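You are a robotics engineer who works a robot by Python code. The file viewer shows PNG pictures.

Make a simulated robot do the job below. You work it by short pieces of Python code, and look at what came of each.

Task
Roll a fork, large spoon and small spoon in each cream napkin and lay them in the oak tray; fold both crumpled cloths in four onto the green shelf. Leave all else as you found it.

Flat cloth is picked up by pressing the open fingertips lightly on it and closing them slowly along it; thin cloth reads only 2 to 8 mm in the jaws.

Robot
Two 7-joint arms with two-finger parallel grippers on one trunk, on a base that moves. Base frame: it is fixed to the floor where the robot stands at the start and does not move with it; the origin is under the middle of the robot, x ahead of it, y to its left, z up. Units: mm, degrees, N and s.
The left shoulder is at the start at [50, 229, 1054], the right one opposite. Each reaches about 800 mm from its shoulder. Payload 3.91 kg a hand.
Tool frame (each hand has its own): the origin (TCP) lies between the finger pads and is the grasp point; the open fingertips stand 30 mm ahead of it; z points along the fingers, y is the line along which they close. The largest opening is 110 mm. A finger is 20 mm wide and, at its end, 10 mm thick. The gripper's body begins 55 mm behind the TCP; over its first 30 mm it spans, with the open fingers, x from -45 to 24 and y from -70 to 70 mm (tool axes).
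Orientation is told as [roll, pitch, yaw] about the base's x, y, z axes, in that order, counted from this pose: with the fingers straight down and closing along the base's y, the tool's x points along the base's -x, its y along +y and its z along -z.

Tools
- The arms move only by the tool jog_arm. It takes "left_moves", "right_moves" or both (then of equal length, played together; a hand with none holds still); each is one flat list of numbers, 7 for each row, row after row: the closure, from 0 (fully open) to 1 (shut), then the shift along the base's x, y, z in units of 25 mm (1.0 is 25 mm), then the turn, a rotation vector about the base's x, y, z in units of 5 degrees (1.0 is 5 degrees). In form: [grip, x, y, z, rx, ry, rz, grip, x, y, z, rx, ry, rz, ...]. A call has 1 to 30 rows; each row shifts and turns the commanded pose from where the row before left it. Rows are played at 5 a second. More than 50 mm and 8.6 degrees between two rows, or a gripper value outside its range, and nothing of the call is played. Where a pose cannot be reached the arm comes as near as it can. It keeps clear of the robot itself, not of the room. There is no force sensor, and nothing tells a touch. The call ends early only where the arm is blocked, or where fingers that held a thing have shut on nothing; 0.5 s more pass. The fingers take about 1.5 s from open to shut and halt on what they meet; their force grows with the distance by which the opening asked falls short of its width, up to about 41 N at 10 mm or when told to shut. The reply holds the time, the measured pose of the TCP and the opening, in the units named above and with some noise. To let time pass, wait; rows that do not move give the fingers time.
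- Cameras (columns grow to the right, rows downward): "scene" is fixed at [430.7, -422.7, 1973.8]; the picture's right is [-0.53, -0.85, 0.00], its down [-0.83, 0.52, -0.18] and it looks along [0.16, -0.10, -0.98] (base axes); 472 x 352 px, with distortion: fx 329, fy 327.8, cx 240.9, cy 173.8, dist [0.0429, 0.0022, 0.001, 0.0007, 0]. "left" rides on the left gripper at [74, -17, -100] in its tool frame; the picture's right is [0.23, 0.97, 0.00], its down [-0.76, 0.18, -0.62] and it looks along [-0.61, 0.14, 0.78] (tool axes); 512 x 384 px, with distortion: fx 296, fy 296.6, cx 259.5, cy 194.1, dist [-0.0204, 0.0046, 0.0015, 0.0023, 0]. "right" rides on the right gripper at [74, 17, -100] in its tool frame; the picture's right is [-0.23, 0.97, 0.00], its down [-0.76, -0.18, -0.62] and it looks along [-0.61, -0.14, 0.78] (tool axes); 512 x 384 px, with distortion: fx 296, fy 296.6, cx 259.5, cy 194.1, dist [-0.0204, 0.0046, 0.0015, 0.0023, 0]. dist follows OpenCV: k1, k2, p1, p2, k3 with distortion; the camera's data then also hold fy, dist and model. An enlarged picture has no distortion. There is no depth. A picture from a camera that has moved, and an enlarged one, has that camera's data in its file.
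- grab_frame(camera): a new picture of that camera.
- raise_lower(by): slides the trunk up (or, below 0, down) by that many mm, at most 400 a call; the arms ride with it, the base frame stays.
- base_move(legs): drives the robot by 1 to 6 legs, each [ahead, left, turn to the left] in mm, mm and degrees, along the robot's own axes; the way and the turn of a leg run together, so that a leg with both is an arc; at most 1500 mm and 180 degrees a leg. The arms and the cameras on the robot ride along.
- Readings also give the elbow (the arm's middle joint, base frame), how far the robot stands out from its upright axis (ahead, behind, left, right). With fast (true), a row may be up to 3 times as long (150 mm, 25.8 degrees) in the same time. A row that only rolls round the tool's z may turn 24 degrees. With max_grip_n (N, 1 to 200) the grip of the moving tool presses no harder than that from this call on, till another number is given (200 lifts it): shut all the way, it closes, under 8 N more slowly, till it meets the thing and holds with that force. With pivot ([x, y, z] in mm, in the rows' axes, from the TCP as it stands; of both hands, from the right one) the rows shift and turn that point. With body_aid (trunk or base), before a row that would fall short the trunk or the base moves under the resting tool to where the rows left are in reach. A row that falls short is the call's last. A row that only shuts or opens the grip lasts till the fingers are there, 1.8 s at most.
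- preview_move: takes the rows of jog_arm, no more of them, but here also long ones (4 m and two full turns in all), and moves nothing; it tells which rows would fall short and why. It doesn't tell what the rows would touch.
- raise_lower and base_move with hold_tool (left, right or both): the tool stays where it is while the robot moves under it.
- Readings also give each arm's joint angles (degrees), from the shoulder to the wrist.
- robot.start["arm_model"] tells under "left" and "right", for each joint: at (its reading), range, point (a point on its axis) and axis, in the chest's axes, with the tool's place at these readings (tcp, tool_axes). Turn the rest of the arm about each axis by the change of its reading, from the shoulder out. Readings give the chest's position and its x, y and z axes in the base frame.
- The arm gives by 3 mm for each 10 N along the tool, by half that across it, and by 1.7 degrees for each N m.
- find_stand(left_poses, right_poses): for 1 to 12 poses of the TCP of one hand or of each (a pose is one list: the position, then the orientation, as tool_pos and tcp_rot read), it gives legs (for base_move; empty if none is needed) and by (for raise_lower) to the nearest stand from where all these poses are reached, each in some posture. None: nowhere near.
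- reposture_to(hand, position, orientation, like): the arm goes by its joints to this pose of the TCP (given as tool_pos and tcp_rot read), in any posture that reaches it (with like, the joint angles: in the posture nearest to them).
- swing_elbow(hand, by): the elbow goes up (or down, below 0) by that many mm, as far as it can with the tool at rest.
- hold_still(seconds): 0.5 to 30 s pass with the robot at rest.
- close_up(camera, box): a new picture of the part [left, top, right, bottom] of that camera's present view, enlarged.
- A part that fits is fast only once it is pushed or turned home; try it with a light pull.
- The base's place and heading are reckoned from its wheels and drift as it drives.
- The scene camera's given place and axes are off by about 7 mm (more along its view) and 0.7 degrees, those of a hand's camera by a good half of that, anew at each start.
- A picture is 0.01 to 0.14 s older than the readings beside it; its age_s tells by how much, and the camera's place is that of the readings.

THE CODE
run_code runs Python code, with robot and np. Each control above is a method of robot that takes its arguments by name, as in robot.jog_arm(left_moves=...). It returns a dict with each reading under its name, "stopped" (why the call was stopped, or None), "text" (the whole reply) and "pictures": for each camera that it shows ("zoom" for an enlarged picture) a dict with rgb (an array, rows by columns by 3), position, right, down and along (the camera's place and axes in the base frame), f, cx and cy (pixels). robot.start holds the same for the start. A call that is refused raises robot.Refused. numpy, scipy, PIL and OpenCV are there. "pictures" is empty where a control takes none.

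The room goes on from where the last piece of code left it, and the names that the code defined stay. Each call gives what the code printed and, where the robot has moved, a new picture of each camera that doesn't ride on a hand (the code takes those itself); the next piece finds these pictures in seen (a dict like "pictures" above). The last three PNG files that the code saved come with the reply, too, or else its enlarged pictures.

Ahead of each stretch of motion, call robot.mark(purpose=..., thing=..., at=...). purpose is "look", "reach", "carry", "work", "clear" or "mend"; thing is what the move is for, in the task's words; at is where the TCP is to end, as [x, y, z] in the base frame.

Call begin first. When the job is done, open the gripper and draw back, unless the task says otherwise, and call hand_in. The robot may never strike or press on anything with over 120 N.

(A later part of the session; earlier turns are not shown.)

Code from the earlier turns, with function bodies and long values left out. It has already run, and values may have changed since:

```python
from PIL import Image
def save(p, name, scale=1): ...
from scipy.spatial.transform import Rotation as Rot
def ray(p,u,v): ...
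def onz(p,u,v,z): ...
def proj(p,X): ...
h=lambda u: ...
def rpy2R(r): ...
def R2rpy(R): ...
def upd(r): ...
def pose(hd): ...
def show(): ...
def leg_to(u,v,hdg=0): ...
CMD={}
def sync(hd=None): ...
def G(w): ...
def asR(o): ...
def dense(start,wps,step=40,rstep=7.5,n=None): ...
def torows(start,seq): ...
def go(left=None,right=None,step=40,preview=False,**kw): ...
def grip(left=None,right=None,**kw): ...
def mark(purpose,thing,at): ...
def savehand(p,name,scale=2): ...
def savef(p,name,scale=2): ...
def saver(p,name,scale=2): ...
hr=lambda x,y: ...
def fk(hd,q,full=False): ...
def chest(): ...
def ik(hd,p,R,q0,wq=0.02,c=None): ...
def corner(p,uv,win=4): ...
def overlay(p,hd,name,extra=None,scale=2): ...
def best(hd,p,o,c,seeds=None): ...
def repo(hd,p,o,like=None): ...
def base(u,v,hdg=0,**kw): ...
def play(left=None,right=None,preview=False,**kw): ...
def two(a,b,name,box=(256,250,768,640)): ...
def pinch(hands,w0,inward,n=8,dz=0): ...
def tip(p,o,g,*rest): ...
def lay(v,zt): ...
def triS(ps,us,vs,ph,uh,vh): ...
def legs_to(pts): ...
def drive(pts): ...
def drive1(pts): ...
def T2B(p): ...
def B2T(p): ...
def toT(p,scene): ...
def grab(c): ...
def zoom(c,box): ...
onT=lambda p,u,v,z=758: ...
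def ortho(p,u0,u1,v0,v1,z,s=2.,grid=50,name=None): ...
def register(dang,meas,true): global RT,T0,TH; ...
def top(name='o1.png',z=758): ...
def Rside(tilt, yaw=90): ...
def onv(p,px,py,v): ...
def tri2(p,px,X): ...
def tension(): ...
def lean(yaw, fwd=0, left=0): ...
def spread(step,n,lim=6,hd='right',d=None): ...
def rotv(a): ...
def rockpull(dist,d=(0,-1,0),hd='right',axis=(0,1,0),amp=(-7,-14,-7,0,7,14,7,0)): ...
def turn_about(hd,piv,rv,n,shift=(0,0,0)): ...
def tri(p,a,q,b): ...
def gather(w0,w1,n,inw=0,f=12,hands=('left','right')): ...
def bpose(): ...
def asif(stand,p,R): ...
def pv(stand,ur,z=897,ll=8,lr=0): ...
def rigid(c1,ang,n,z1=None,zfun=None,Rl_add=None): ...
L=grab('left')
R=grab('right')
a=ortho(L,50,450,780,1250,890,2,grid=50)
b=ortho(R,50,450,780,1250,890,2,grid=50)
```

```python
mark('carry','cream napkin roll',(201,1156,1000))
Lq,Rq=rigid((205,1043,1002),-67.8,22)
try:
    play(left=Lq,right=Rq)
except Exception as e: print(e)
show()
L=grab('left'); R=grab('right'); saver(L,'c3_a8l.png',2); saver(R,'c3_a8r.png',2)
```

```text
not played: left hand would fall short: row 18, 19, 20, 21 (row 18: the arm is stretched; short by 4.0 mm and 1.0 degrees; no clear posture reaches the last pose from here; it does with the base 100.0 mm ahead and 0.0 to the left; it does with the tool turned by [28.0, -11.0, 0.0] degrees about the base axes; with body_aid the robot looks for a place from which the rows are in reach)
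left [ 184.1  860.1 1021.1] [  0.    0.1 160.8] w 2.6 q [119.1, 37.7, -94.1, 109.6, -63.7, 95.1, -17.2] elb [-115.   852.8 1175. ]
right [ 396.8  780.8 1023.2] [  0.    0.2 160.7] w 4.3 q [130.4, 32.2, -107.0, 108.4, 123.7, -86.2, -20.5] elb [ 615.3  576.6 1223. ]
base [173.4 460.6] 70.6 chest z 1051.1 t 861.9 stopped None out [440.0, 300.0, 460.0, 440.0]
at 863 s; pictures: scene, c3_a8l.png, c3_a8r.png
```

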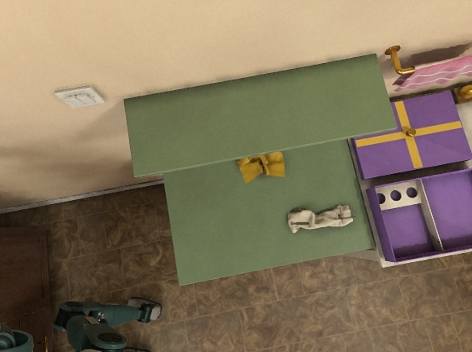

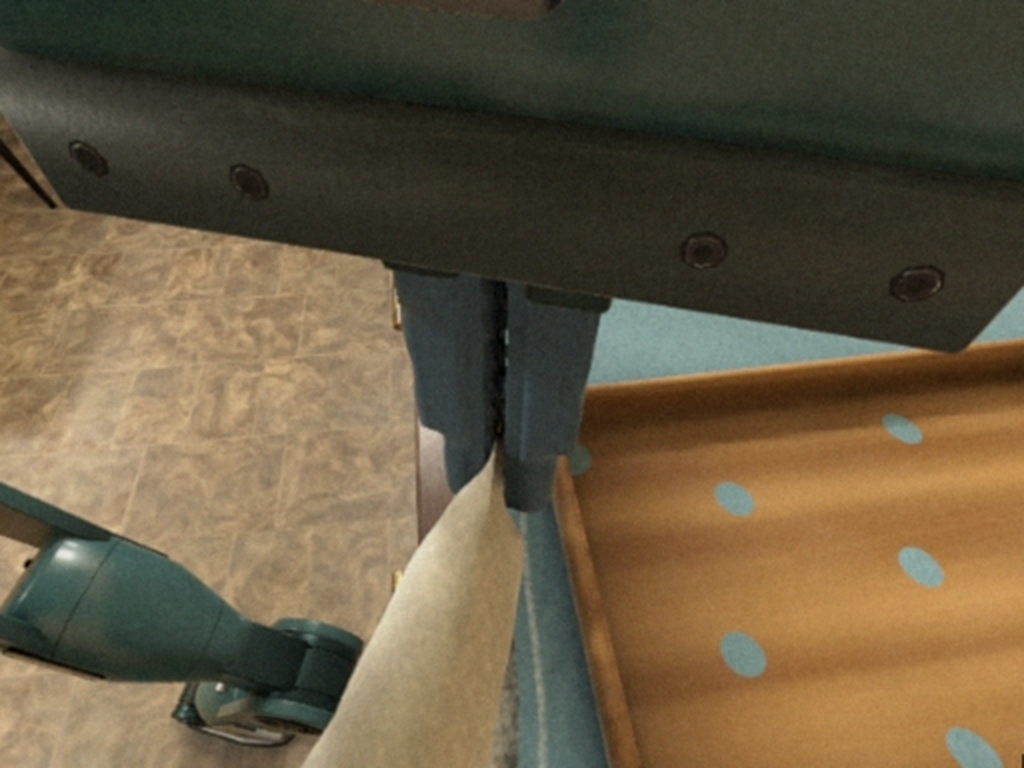

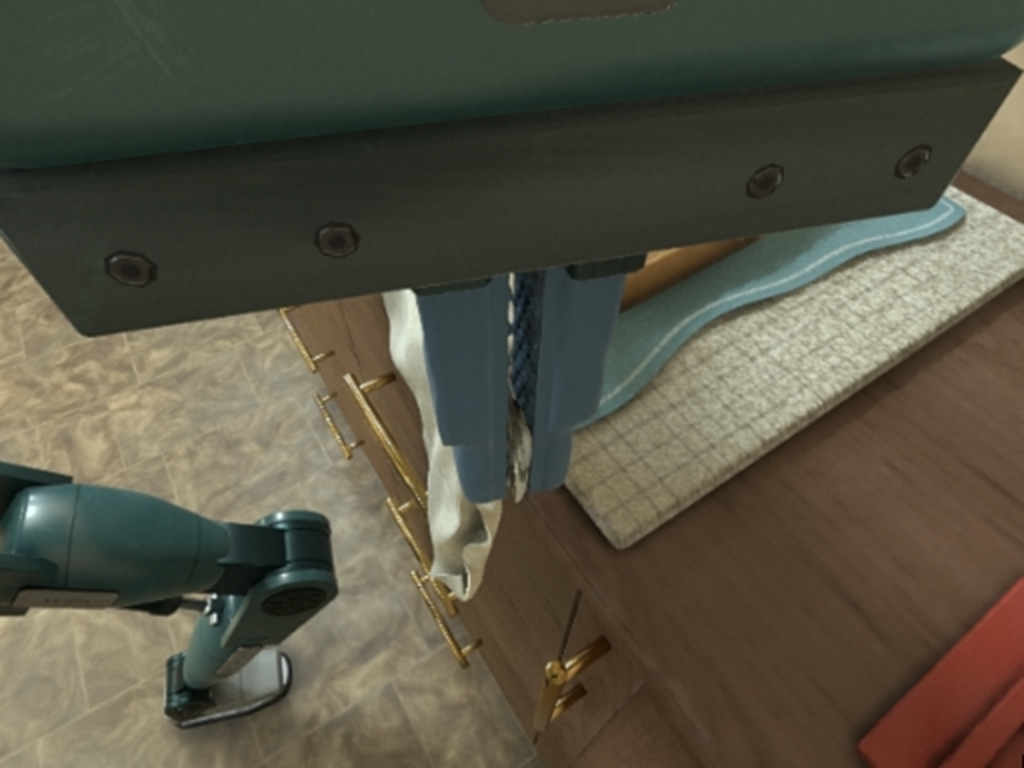

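```python
def rigid(c1,ang,n,zfun=None,ll=0,lr=0,dsep=0,piv=18):
    """move both hands as one body: centre to c1, turned by ang about z; ll/lr: extra lean of fingers toward the left hand's side"""
    pl0,Rl0,gl=CMD['left']; pr0,Rr0,gr=CMD['right']; c0=(pl0+pr0)/2; c1=np.array(c1,float)
    d=pl0-pr0; d[2]=0; d/=np.linalg.norm(d); ax=np.cross(d,[0,0,1])
    Lq=[];Rq=[]
    for i in range(1,n+1):
        s=i/n; s=s*s*(3-2*s)
        sz=zfun(i/n) if zfun else s
        c=c0+(c1-c0)*np.array([s,s,sz]); Q=Rot.from_euler('z',ang*s,degrees=True).as_matrix()
        for q,p0,R0,g,le,sg in ((Lq,pl0,Rl0,gl,ll,1),(Rq,pr0,Rr0,gr,lr,-1)):
            R1=Rot.from_rotvec(ax*np.radians(le*s)).as_matrix()@R0
            p1=p0+piv*R0[:,2]-piv*R1[:,2]+sg*d*dsep/2*s
            q.append((c+Q@(p1-c0),Q@R1,g))
    return Lq,Rq
Lq,Rq=rigid((205,1043,1002),-67.8,22,ll=10,dsep=-1)
print(Lq[-1][0],Lq[-1][1][:,2])
play(left=Lq,right=Rq)
show()
L=grab('left'); R=grab('right'); saver(L,'c3_a9l.png',2); saver(R,'c3_a9r.png',2)
```

```text
[ 201.7 1152.8 1000.7] [-0.   0.2 -1. ]
NOTE ["left joints allow a turn about the tool's z of: [30.0, -310.0]", "right joints allow a turn about the tool's z of: [120.0, -220.0]"]
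left at [ 201.6 1153.2  999.9] [-0.3 -9.9 92.9] w 2.6 err [-0.1  0.4 -0.8] 0.2
right at [ 208.7  930.  1002.9] [ 0.1  0.3 93.1] w 4.0 err [ 0.3  0.  -0.1] 0.2
left [ 201.6 1153.2  999.9] [-0.3 -9.9 92.9] w 2.6 q [104.6, 10.6, -96.0, 28.4, -86.5, 93.2, -140.3] elb [  38.5  875.5 1126.1]
right [ 208.7  930.  1002.9] [ 0.1  0.3 93.1] w 4.0 q [121.9, -14.4, -111.8, 55.4, 132.5, -86.1, 39.4] elb [ 400.5  699.6 1201.1]
base [173.4 460.7] 70.6 chest z 1050.9 t 867.3 stopped None out [700.0, 300.0, 320.0, 300.0]
at 867 s; pictures: scene, c3_a9l.png, c3_a9r.png
```

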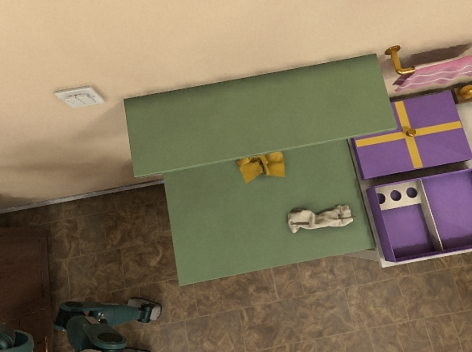

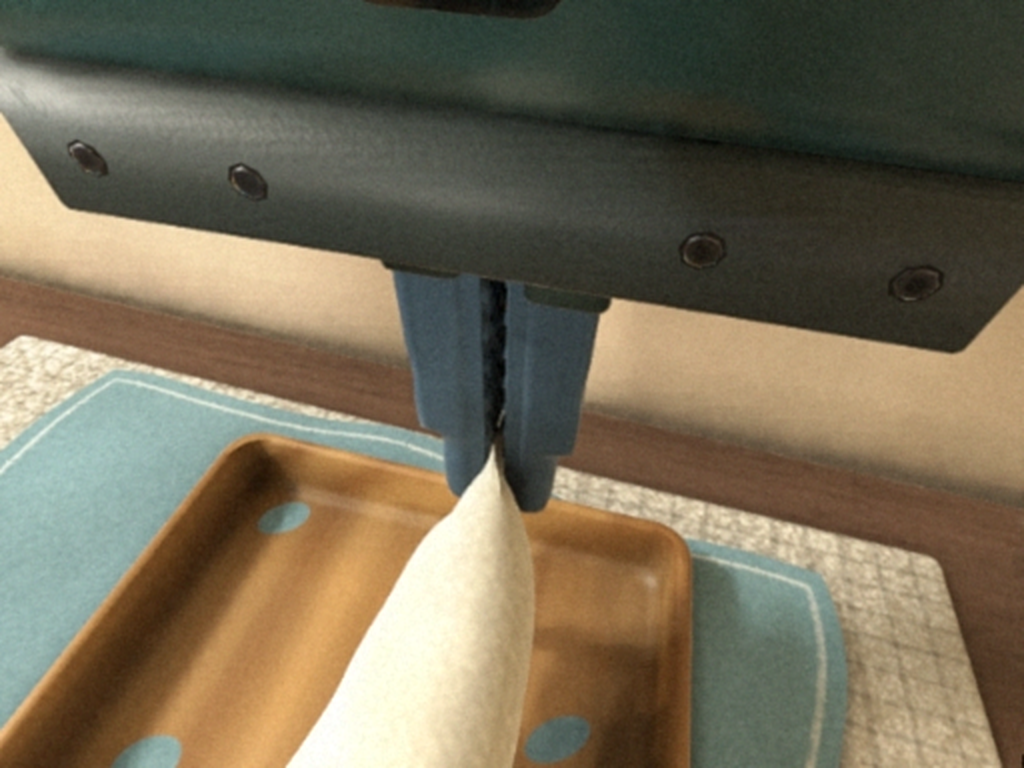

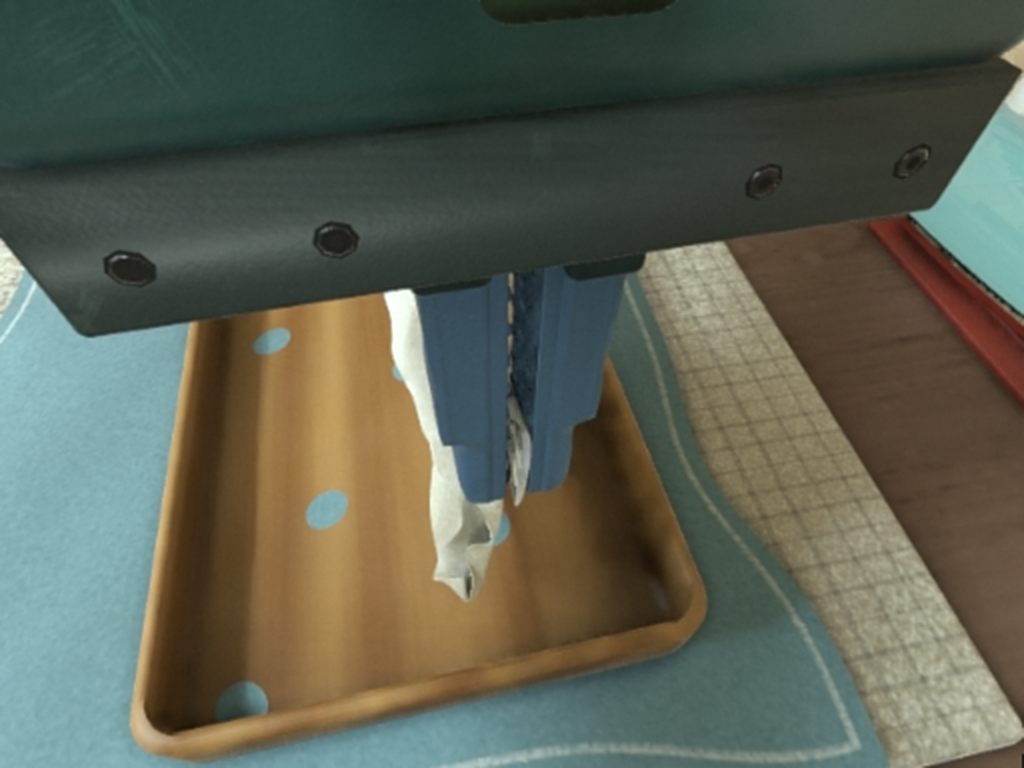

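```python
a=ortho(L,60,330,1040,1230,890,3,grid=25); b=ortho(R,60,330,860,1050,890,3,grid=25)
Image.fromarray(np.hstack([a,b])).save('c3_a9o.png')
for p in [(467,600),(435,578),(433,450),(392,350)]:
    print(p,[onv(R,*hr(*p),v).round() for v in (930,945,1000,1050,1100)])
```

```text
(467, 600) [array([195., 930., 874.]), array([195., 945., 827.]), array([ 194., 1000.,  658.]), array([ 193., 1050.,  503.]), array([ 193., 1100.,  349.])]
(435, 578) [array([185., 930., 902.]), array([183., 945., 862.]), array([ 175., 1000.,  713.]), array([ 168., 1050.,  578.]), array([ 161., 1100.,  443.])]
(433, 450) [array([192., 930., 984.]), array([191., 945., 960.]), array([ 189., 1000.,  872.]), array([ 186., 1050.,  792.]), array([ 184., 1100.,  711.])]
(392, 350) [array([ 188.,  930., 1020.]), array([ 186.,  945., 1004.]), array([ 181., 1000.,  942.]), array([ 175., 1050.,  887.]), array([ 170., 1100.,  831.])]
at 867 s; pictures: c3_a9o.png
```

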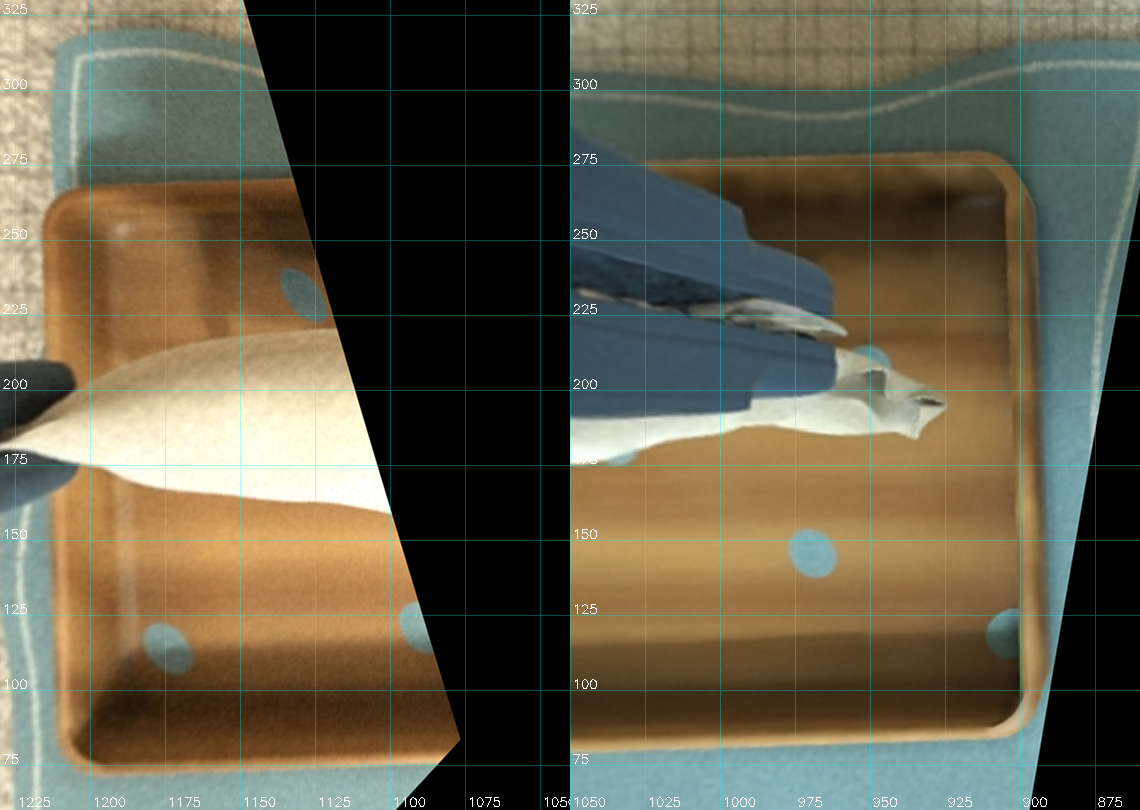

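```python
def rpath(offs,step=8):
    """both hands shifted alike through the offsets (from the present commanded poses)"""
    return {k:dense(CMD[k],[(CMD[k][0]+np.array(o,float),CMD[k][1],CMD[k][2]) for o in offs],step) for k in ('left','right')}
c0=(CMD['left'][0]+CMD['right'][0])/2; print(c0)
W=[(186,1049,966),(160,1049,948),(137,1049,930),(129,1049,914)]
sq=rpath([np.array(w)-c0 for w in W],10)
play(**sq,preview=True)
sq2=rpath([np.array(w)-c0 for w in W+[(135,1049,897)]],10); play(**sq2,preview=True)
```

```text
[ 205.  1041.4 1001.9]
PREVIEW right hand would fall short: row 11, 12, 13 (row 11: joint 2 at its end (1 is at the shoulder); short by 6.0 mm and 0.0 degrees; no clear posture reaches the last pose from here; it does with the base 71.0 mm ahead and 71.0 to the left; it does with the tool turned by [6.0, 14.0, 0.0] degrees about the base axes; with body_aid the robot looks for a place from which the rows are in reach)
PREVIEW right hand would fall short: row 10, 11, 12 (row 10: joint 2 at its end (1 is at the shoulder); short by 4.0 mm and 0.0 degrees; no clear posture reaches the last pose from here; it does with the base 71.0 mm ahead and 71.0 to the left; it does with the tool turned by [6.0, 14.0, 0.0] degrees about the base axes; with body_aid the robot looks for a place from which the rows are in reach)
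at 867 s; pictures: scene
```

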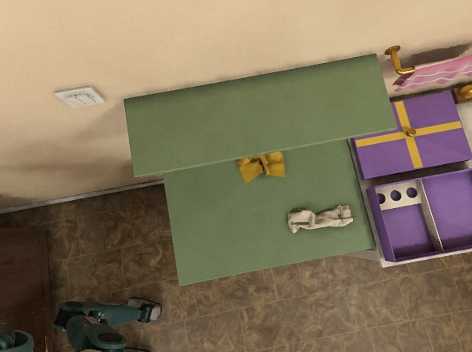

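```python
keep={k:CMD[k] for k in CMD}
b0,h0=bpose()
base(b0[0]-25,b0[1]+5,h0)
for k in keep: CMD[k]=(CMD[k][0],CMD[k][1],1.0)
c0=(CMD['left'][0]+CMD['right'][0])/2; print(c0,bpose(), np.linalg.norm(CMD['left'][0]-CMD['right'][0]), np.linalg.norm(keep['left'][0]-keep['right'][0]))
W=[(184,1049,968),(160,1049,948),(137,1049,930),(129,1049,914),(135,1049,897)]
play(**rpath([np.array(w)-c0 for w in W],10),preview=True)
mark('carry','cream napkin roll',(131,1160,897))
play(**rpath([np.array(w)-c0 for w in [(184,1049,968),(168,1049,953)]],8))
L=grab('left'); R=grab('right'); two(L,R,'c3_b1.png',box=(150,200,870,768))
```

```text
[ 181.4 1047.  1002. ] (array([147.7, 461.2]), np.float64(70.30000000000001)) 223.36993978599722 222.938523519048
PREVIEW every row is in reach
NOTE ["left joints allow a turn about the tool's z of: [30.0, -310.0]", "right joints allow a turn about the tool's z of: [100.0, -220.0]"]
left at [ 164.6 1160.6  951.5] [-0.3 -9.9 92.9] w 2.6 err [-0.1 -0.  -0.2] 0.1
right at [171.5 937.4 953.9] [ 0.1  0.3 93. ] w 4.0 err [ 0.1  0.  -0.3] 0.0
at 871 s; pictures: scene, c3_b1.png
```

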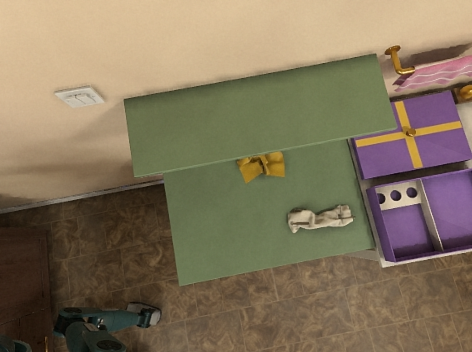

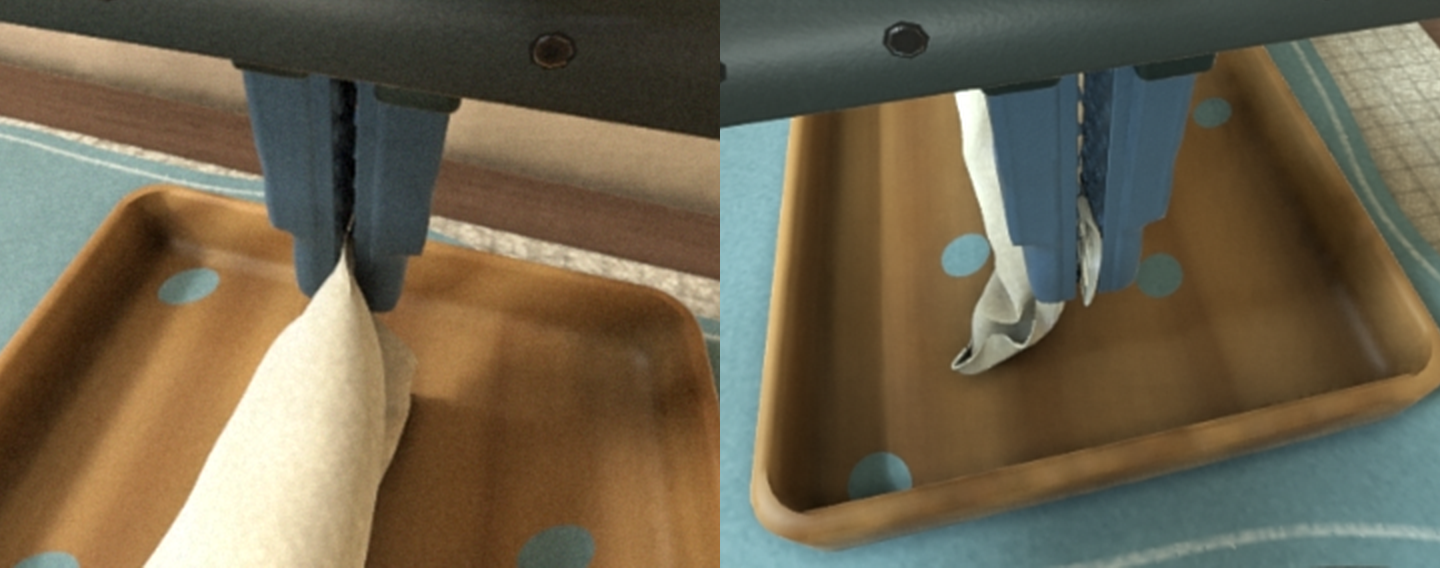

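```python
c0=(CMD['left'][0]+CMD['right'][0])/2
play(**rpath([np.array(w)-c0 for w in [(150,1049,942),(133,1049,926)]],7))
L=grab('left'); R=grab('right'); two(L,R,'c3_b2.png',box=(150,200,870,768))
```

```text
NOTE ["left joints allow a turn about the tool's z of: [30.0, -300.0]", "right joints allow a turn about the tool's z of: [130.0, -220.0]"]
left at [ 129.6 1160.4  924.3] [-0.3 -9.9 92.8] w 2.6 err [-0.1 -0.2 -0.5] 0.1
right at [135.8 937.5 926.4] [ 0.1  0.2 93. ] w 4.0 err [-0.5  0.1 -0.9] 0.1
at 872 s; pictures: scene, c3_b2.png
```

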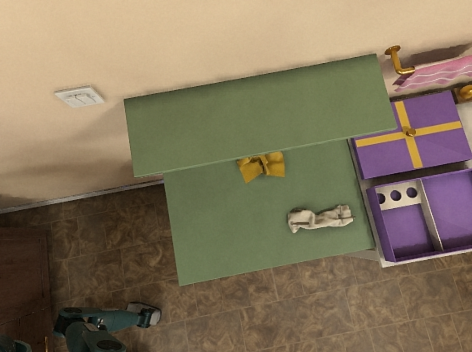

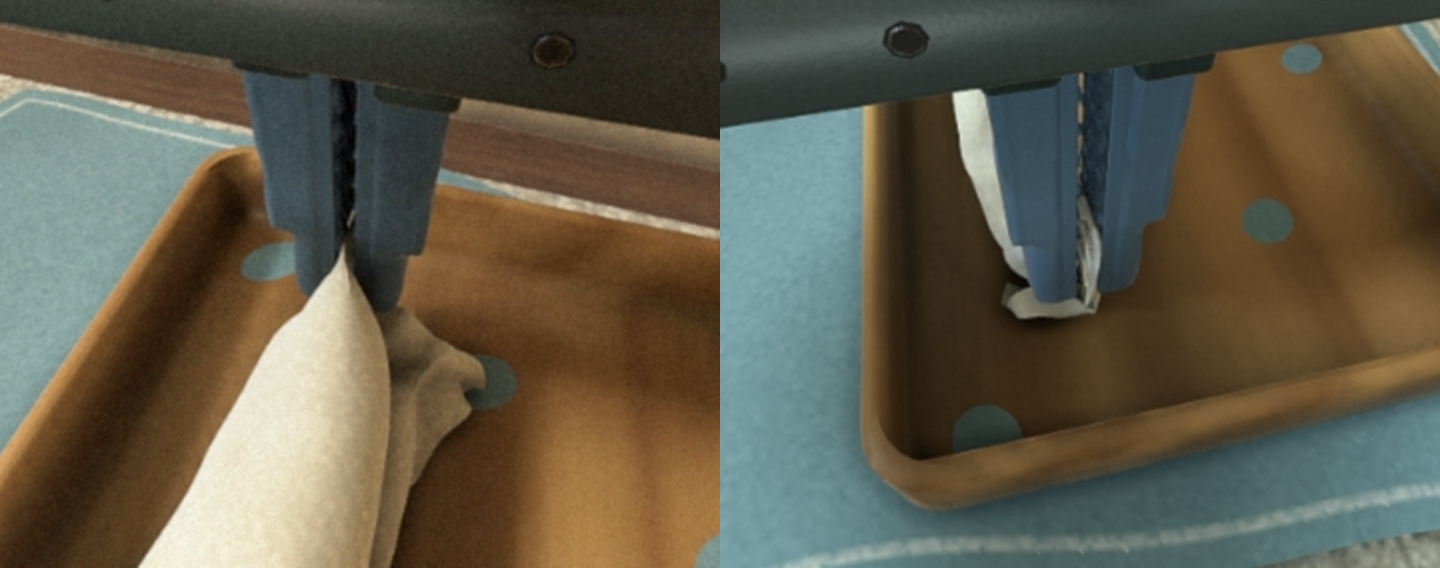

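```python
c0=(CMD['left'][0]+CMD['right'][0])/2
play(**rpath([np.array(w)-c0 for w in [(131,1049,914),(138,1049,900)]],6))
L=grab('left'); R=grab('right'); two(L,R,'c3_b3.png',box=(150,200,870,768))
```

```text
NOTE ["left joints allow a turn about the tool's z of: [30.0, -300.0]", "right joints allow a turn about the tool's z of: [130.0, -220.0]"]
left at [ 133.9 1160.3  899.1] [-0.2 -9.9 92.9] w 2.6 err [-0.7 -0.3  0.4] 0.1
right at [141.1 937.1 901.9] [ 0.1  0.2 93. ] w 4.0 err [-0.3 -0.3  0.6] 0.1
at 874 s; pictures: scene, c3_b3.png
```

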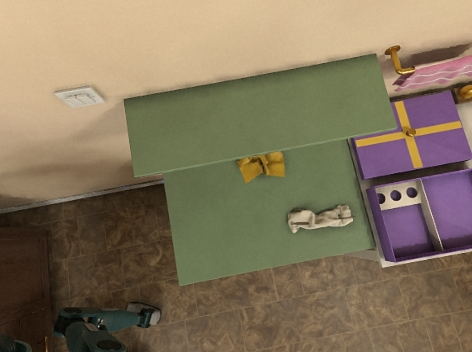

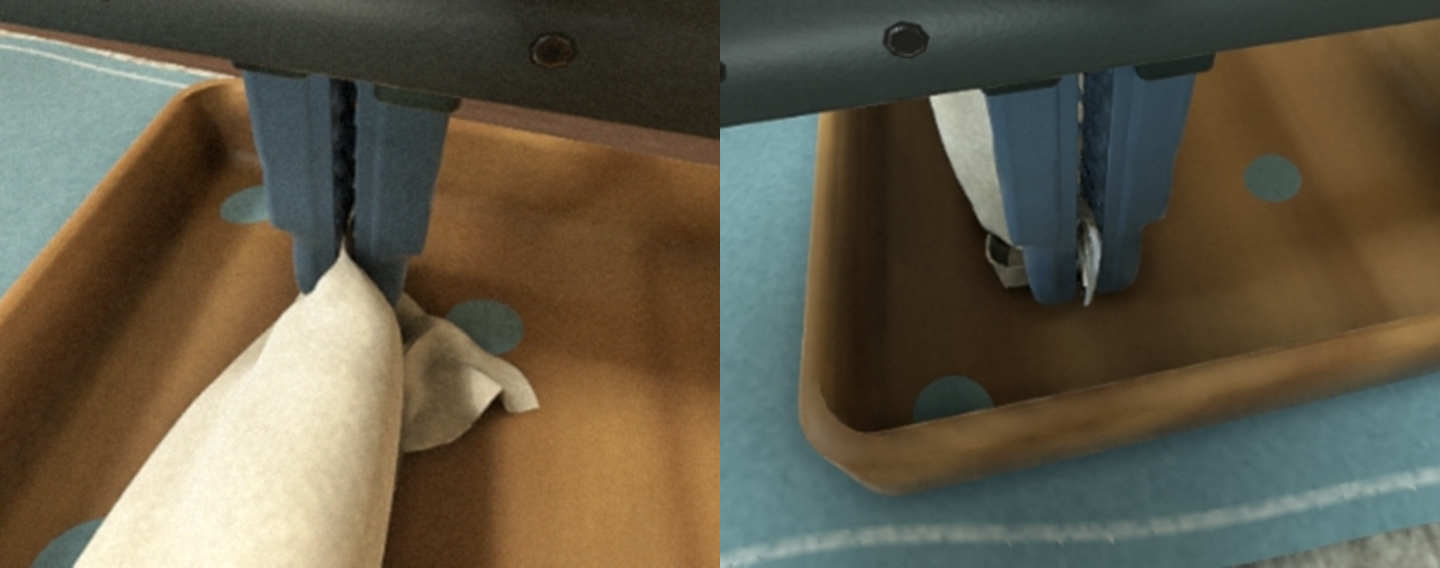

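```python
mark('clear','cream napkin roll',(170,1120,1010))
grip(left=G(26),right=G(26),max_grip_n=25)
pl,Rl,_=CMD['left']; pr,Rr,_=CMD['right']
go(left=[(pl+[0,4,25],Rl,G(30),10),(pl+[5,0,60],Rl,G(40),20),((165,1130,1010),lean(93,0,5),G(70),30)],
   right=[(pr+[0,-4,25],Rr,G(30),10),(pr+[5,-5,60],Rr,G(40),20),((165,915,1010),lean(93,0,0),G(90),30)])
L=grab('left'); R=grab('right'); saver(L,'c3_b4l.png',2); saver(R,'c3_b4r.png',2)
```

```text
NOTE ["left joints allow a turn about the tool's z of: [30.0, -300.0]", "right joints allow a turn about the tool's z of: [130.0, -220.0]"]
left at [ 133.8 1160.2  899.1] [-0.2 -9.9 92.9] w 25.7 err [-0.8 -0.4  0.4] 0.1
right at [141.1 937.2 900.7] [ 0.1  0.2 93. ] w 26.1 err [-0.3 -0.1 -0.5] 0.1
NOTE ["left joints allow a turn about the tool's z of: [30.0, -310.0]", "right joints allow a turn about the tool's z of: [130.0, -220.0]"]
left at [ 165.5 1129.3 1010.3] [-0.2 -5.  92.9] w 70.0 err [ 0.5 -0.7  0.3] 0.1
right at [ 165.1  915.1 1009.8] [ 0.2  0.2 93. ] w 90.4 err [ 0.1  0.1 -0.2] 0.3
at 877 s; pictures: scene, c3_b4l.png, c3_b4r.png
```

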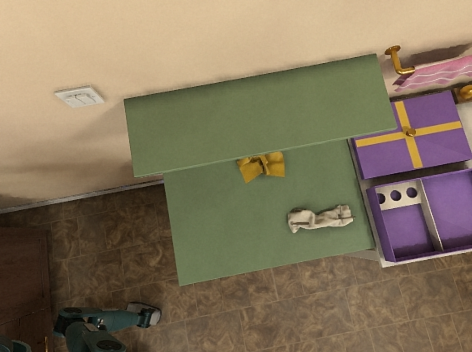

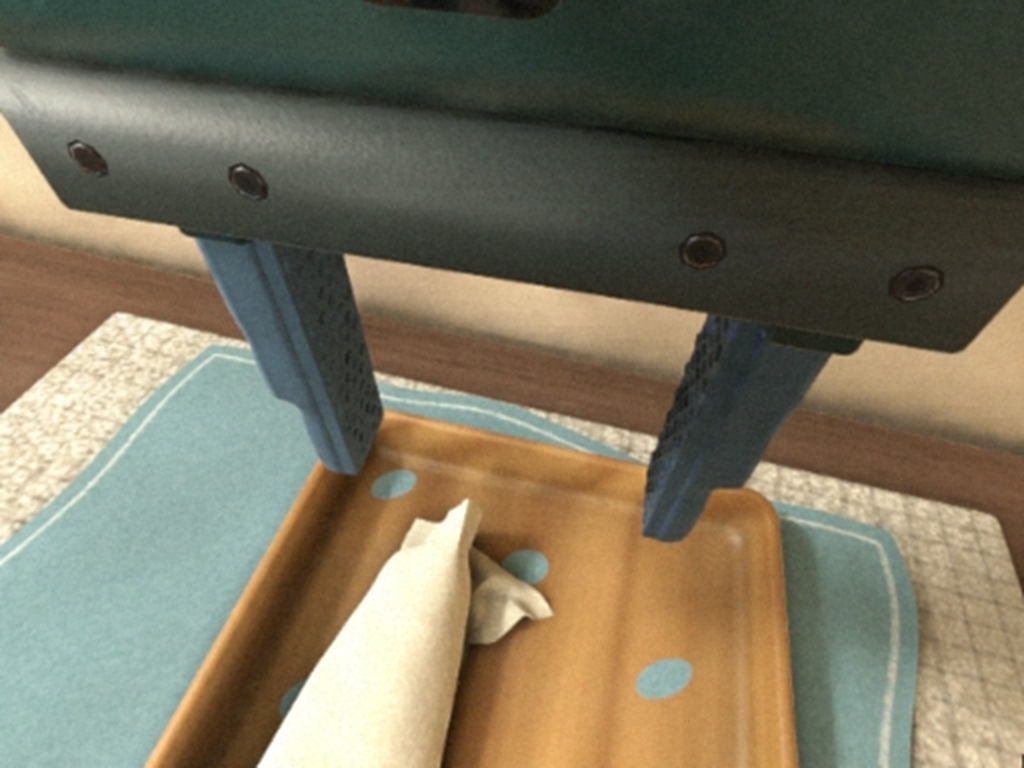

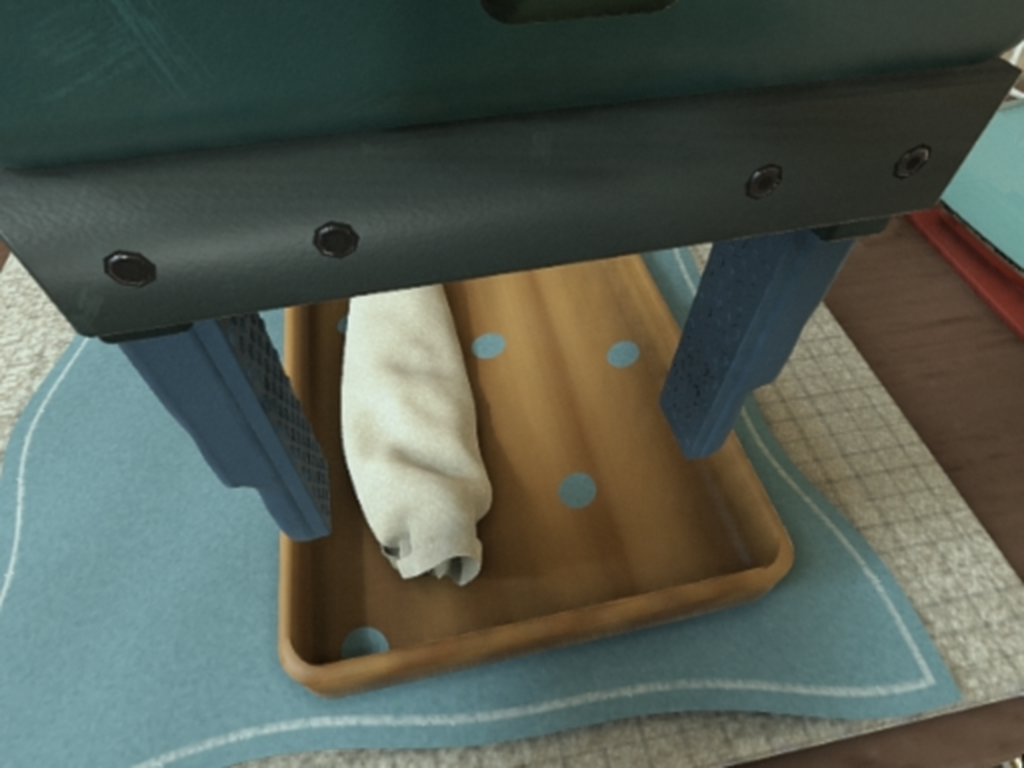

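```python
a=ortho(L,60,330,1050,1230,872,2.5,grid=25); b=ortho(R,60,330,870,1050,872,2.5,grid=25)
Image.fromarray(np.hstack([a,b])).save('c3_b4o.png')
def rel(a,l,z,R):
    b,h=bpose(); Q=Rot.from_euler('z',h,degrees=True).as_matrix()
    return Q@np.array([a,l,z],float)+[b[0],b[1],0], Q@asR(R)
pl,Rl=rel(400,130,1000,(0,0,90)); pr,Rr=rel(400,-150,1000,(0,0,90))
mark('clear','cream napkin roll',pl)
go(left=[(pl,Rl,G(60))],right=[(pr,Rr,G(60))],step=35)
mark('mend','second cream napkin roll',(540,-330,1000))
drive1([(50,130,48),(120,-400,0)])
```

```text
NOTE ["left joints allow a turn about the tool's z of: [150.0, -220.0]", "right joints allow a turn about the tool's z of: [220.0, -150.0]"]
left at [ 159.6  881.6 1000.1] [  0.    0.1 160.6] w 61.1 err [-0.4 -0.   0.1] 0.3
right at [423.1 787.1 999.9] [  0.1  -0.2 160.6] w 60.4 err [-0.4 -0.1 -0.1] 0.4
left [225.7 516.9 999.9] [  0.2   0.  137.7] w 61.1 q [114.1, 38.2, -93.0, 108.6, -68.1, 95.3, -19.0] elb [ -55.9  618.  1154.9]
right [432.1 328.  999.8] [  0.1  -0.2 137.7] w 60.4 q [122.3, 41.0, -103.0, 109.9, 115.7, -90.2, -24.0] elb [ 536.    45.6 1180. ]
base [ 51.  137.1] 47.7 chest z 1051.6 t 881.3 stopped None out [460.0, 300.0, 460.0, 480.0]
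left [ 517.9 -257.1  999.8] [ 0.2  0.  89.7] w 61.1 q [114.1, 38.2, -93.0, 108.6, -68.1, 95.3, -19.0] elb [ 404.1   19.2 1155. ]
right [ 515.6 -536.8 1000.1] [ 0.1 -0.2 89.7] w 60.4 q [122.3, 41.0, -103.0, 109.9, 115.7, -90.2, -24.0] elb [ 375.9 -803.4 1180.2]
base [ 118.8 -387.2] -0.3 chest z 1051.8 t 886.4 stopped None out [460.0, 300.0, 460.0, 480.0]
at 886 s; pictures: scene, c3_b4o.png
```

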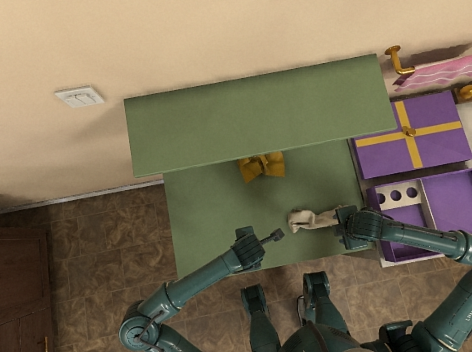

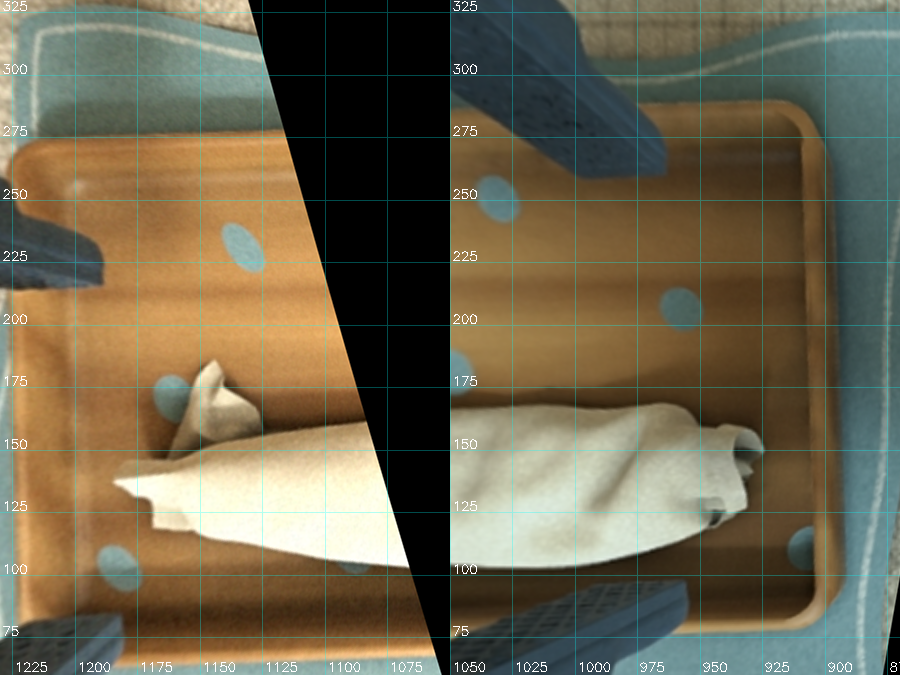

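```python
L=grab('left'); R=grab('right')
a=ortho(L,380,800,-330,80,760,1.7); b=ortho(R,380,800,-700,-290,760,1.7)
Image.fromarray(np.hstack([a,b])).save('c3_c1o.png')
saver(R,'c3_c1r.png',2)
```

```text
at 886 s; pictures: c3_c1o.png, c3_c1r.png
```

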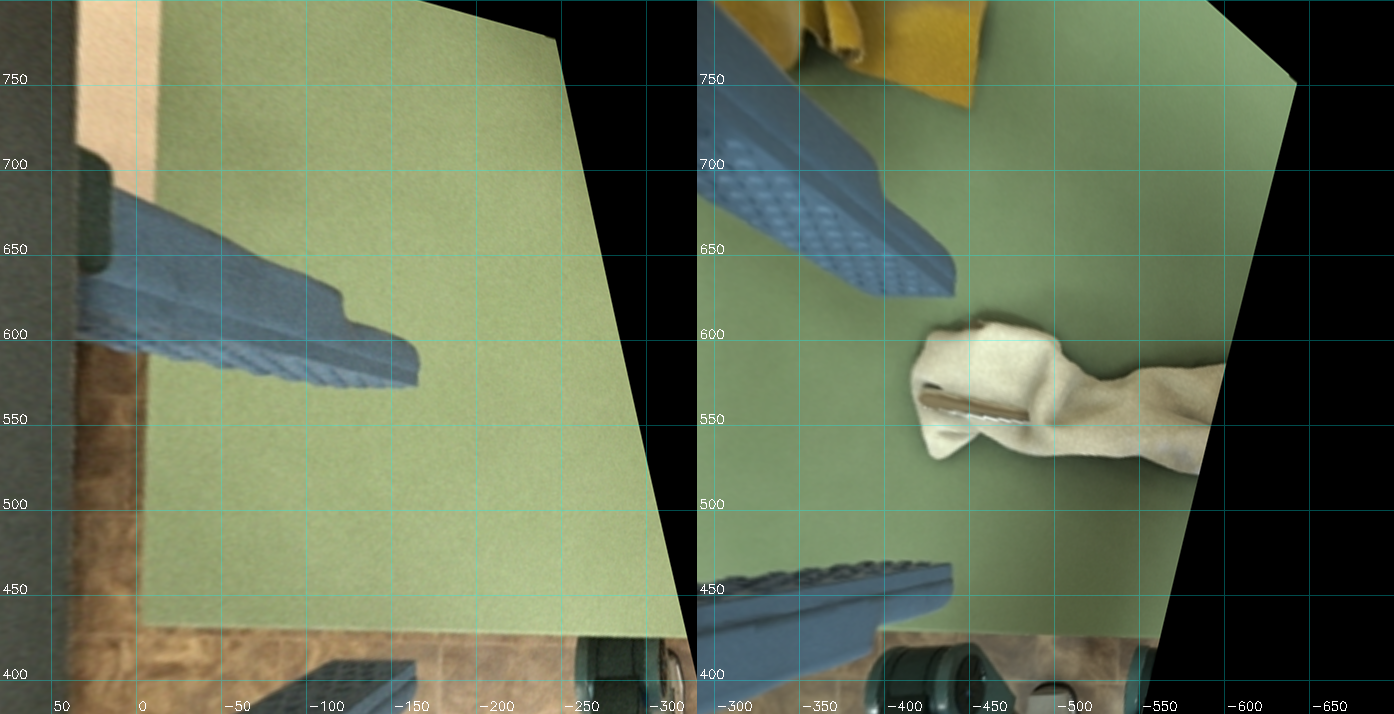

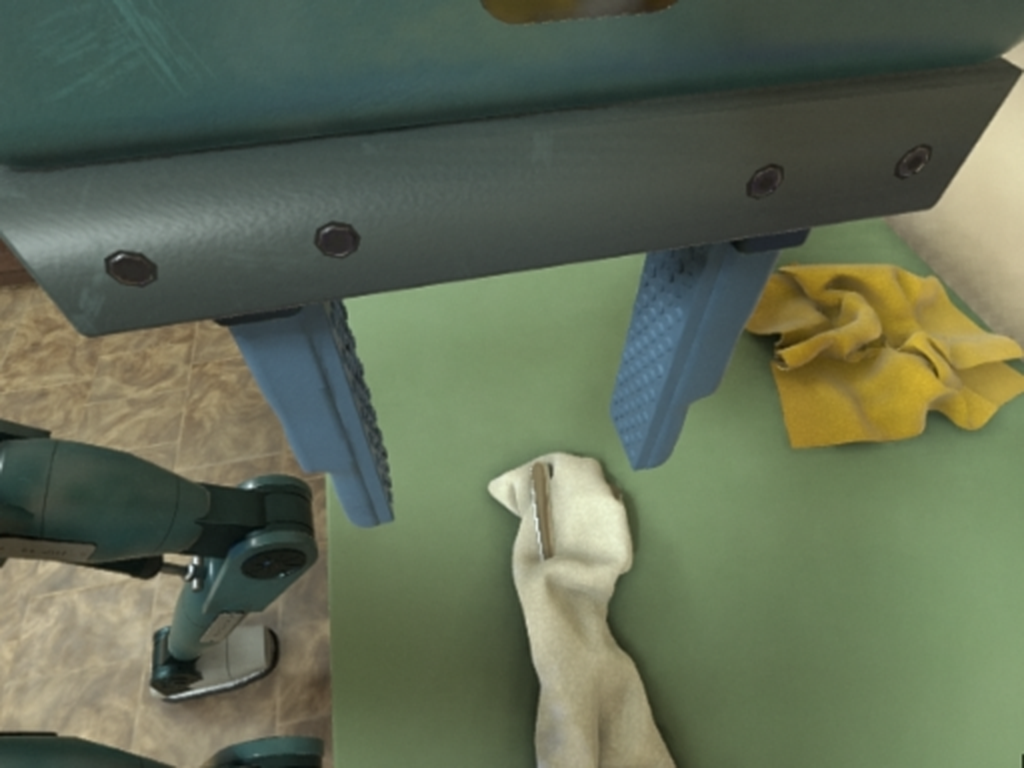

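```python
register(-1.6,(435,-1),(436,10)); show()
R=grab('right'); L=grab('left')
ZR=zoom('right',[160,0,320,170]); saver(ZR,'c3_c2r.png',2)
Z=zoom('scene',[275,180,375,255]); save(Z,'c3_c2z.png',2)
ortho(R,480,660,-620,-380,768,4,grid=20,name='c3_c2o.png');
```

```text
left [ 526.  -243.7  999.8] [ 0.2  0.  91.3] w 61.1 q [114.1, 38.2, -93.0, 108.6, -68.1, 95.3, -19.0] elb [ 404.5   29.3 1155. ]
right [ 531.6 -523.4 1000.1] [ 0.1 -0.2 91.3] w 60.4 q [122.3, 41.0, -103.0, 109.9, 115.7, -90.2, -24.0] elb [ 399.3 -793.7 1180.2]
base [ 130.8 -384.9] 1.3 chest z 1051.8 t 886.4 stopped None out [460.0, 300.0, 460.0, 480.0]
at 886 s; pictures: c3_c2r.png, c3_c2z.png, c3_c2o.png
```

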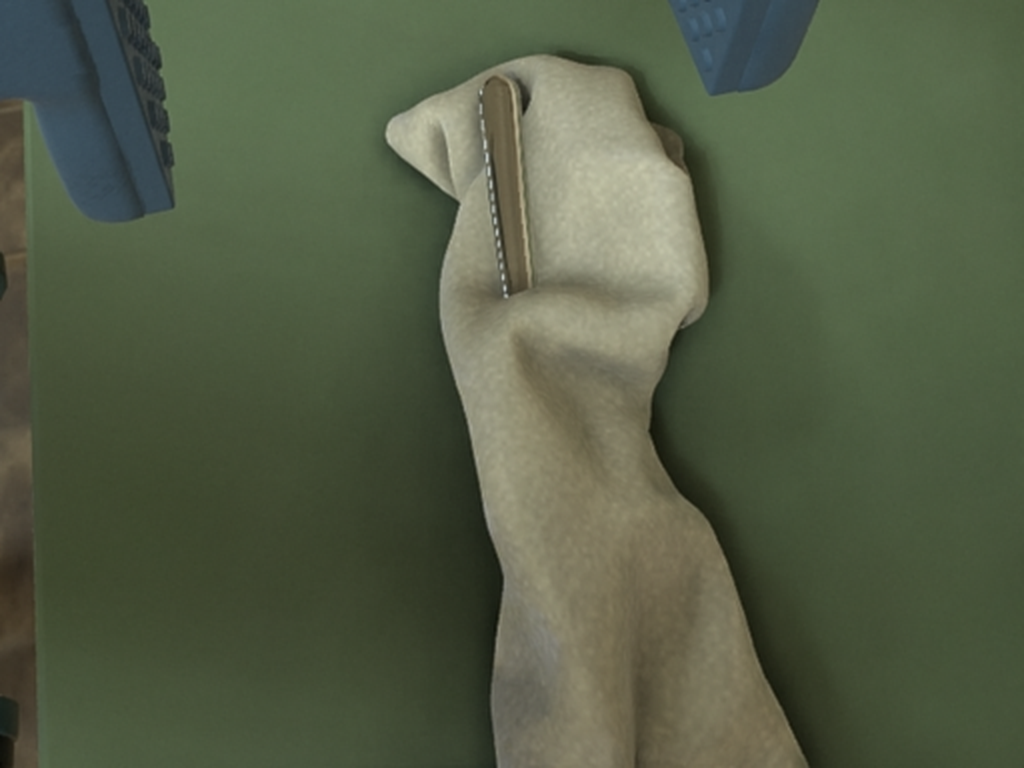

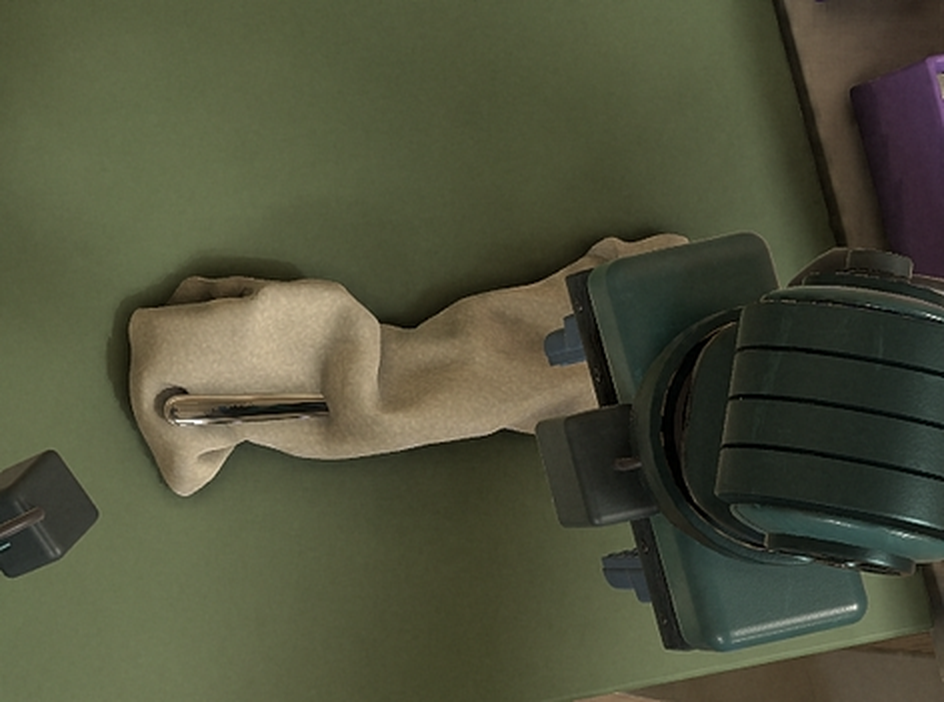

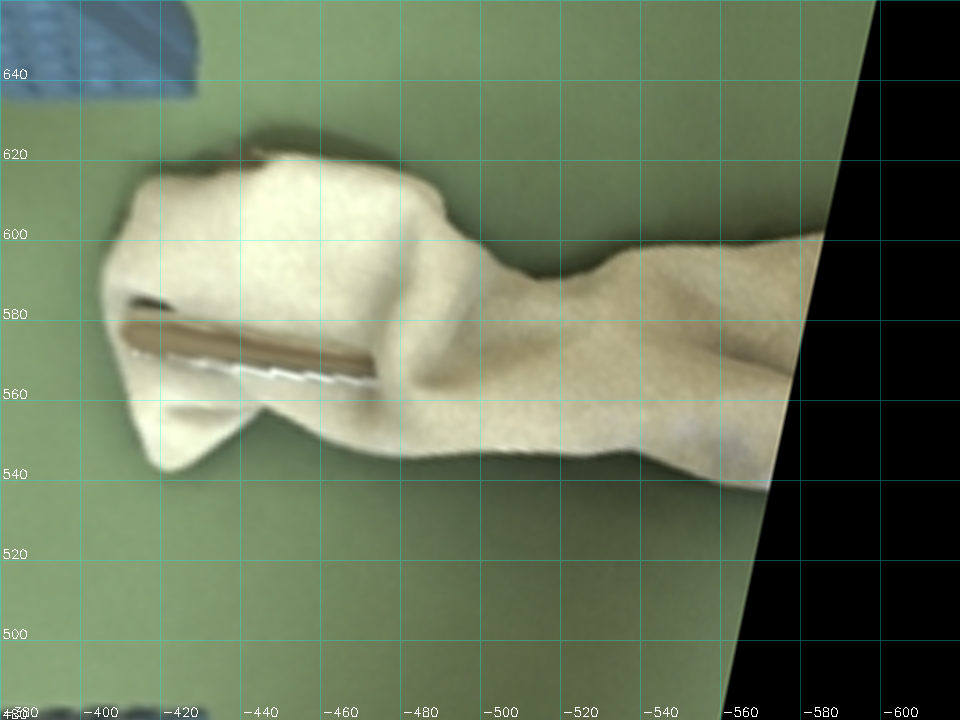

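```python
mark('mend','second cream napkin roll',(575,-372,845))
go(left=[((550,-290,940),(0,0,180),G(50)),((575,-372,845),(0,0,265),G(40))],right=[((550,-620,960),(0,0,90),G(80)),((568,-672,900),(0,0,90),G(90))])
L=grab('left'); R=grab('right'); 
ZL=zoom('left',[150,70,370,235]); saver(ZL,'c3_c3l.png',2)
ZR=zoom('right',[150,70,370,235]); saver(ZR,'c3_c3r.png',2)
```

```text
NOTE ["left joints allow a turn about the tool's z of: [330.0, -40.0]", "right joints allow a turn about the tool's z of: [220.0, -120.0]"]
left at [ 575.2 -372.7  844.7] [ -0.1   0.2 -94.7] w 39.9 err [ 0.2 -0.7 -0.3] 0.4
right at [ 567.5 -672.2  899.4] [ 0.1  0.  89.9] w 89.8 err [-0.5 -0.2 -0.6] 0.1
at 892 s; pictures: scene, c3_c3l.png, c3_c3r.png
```

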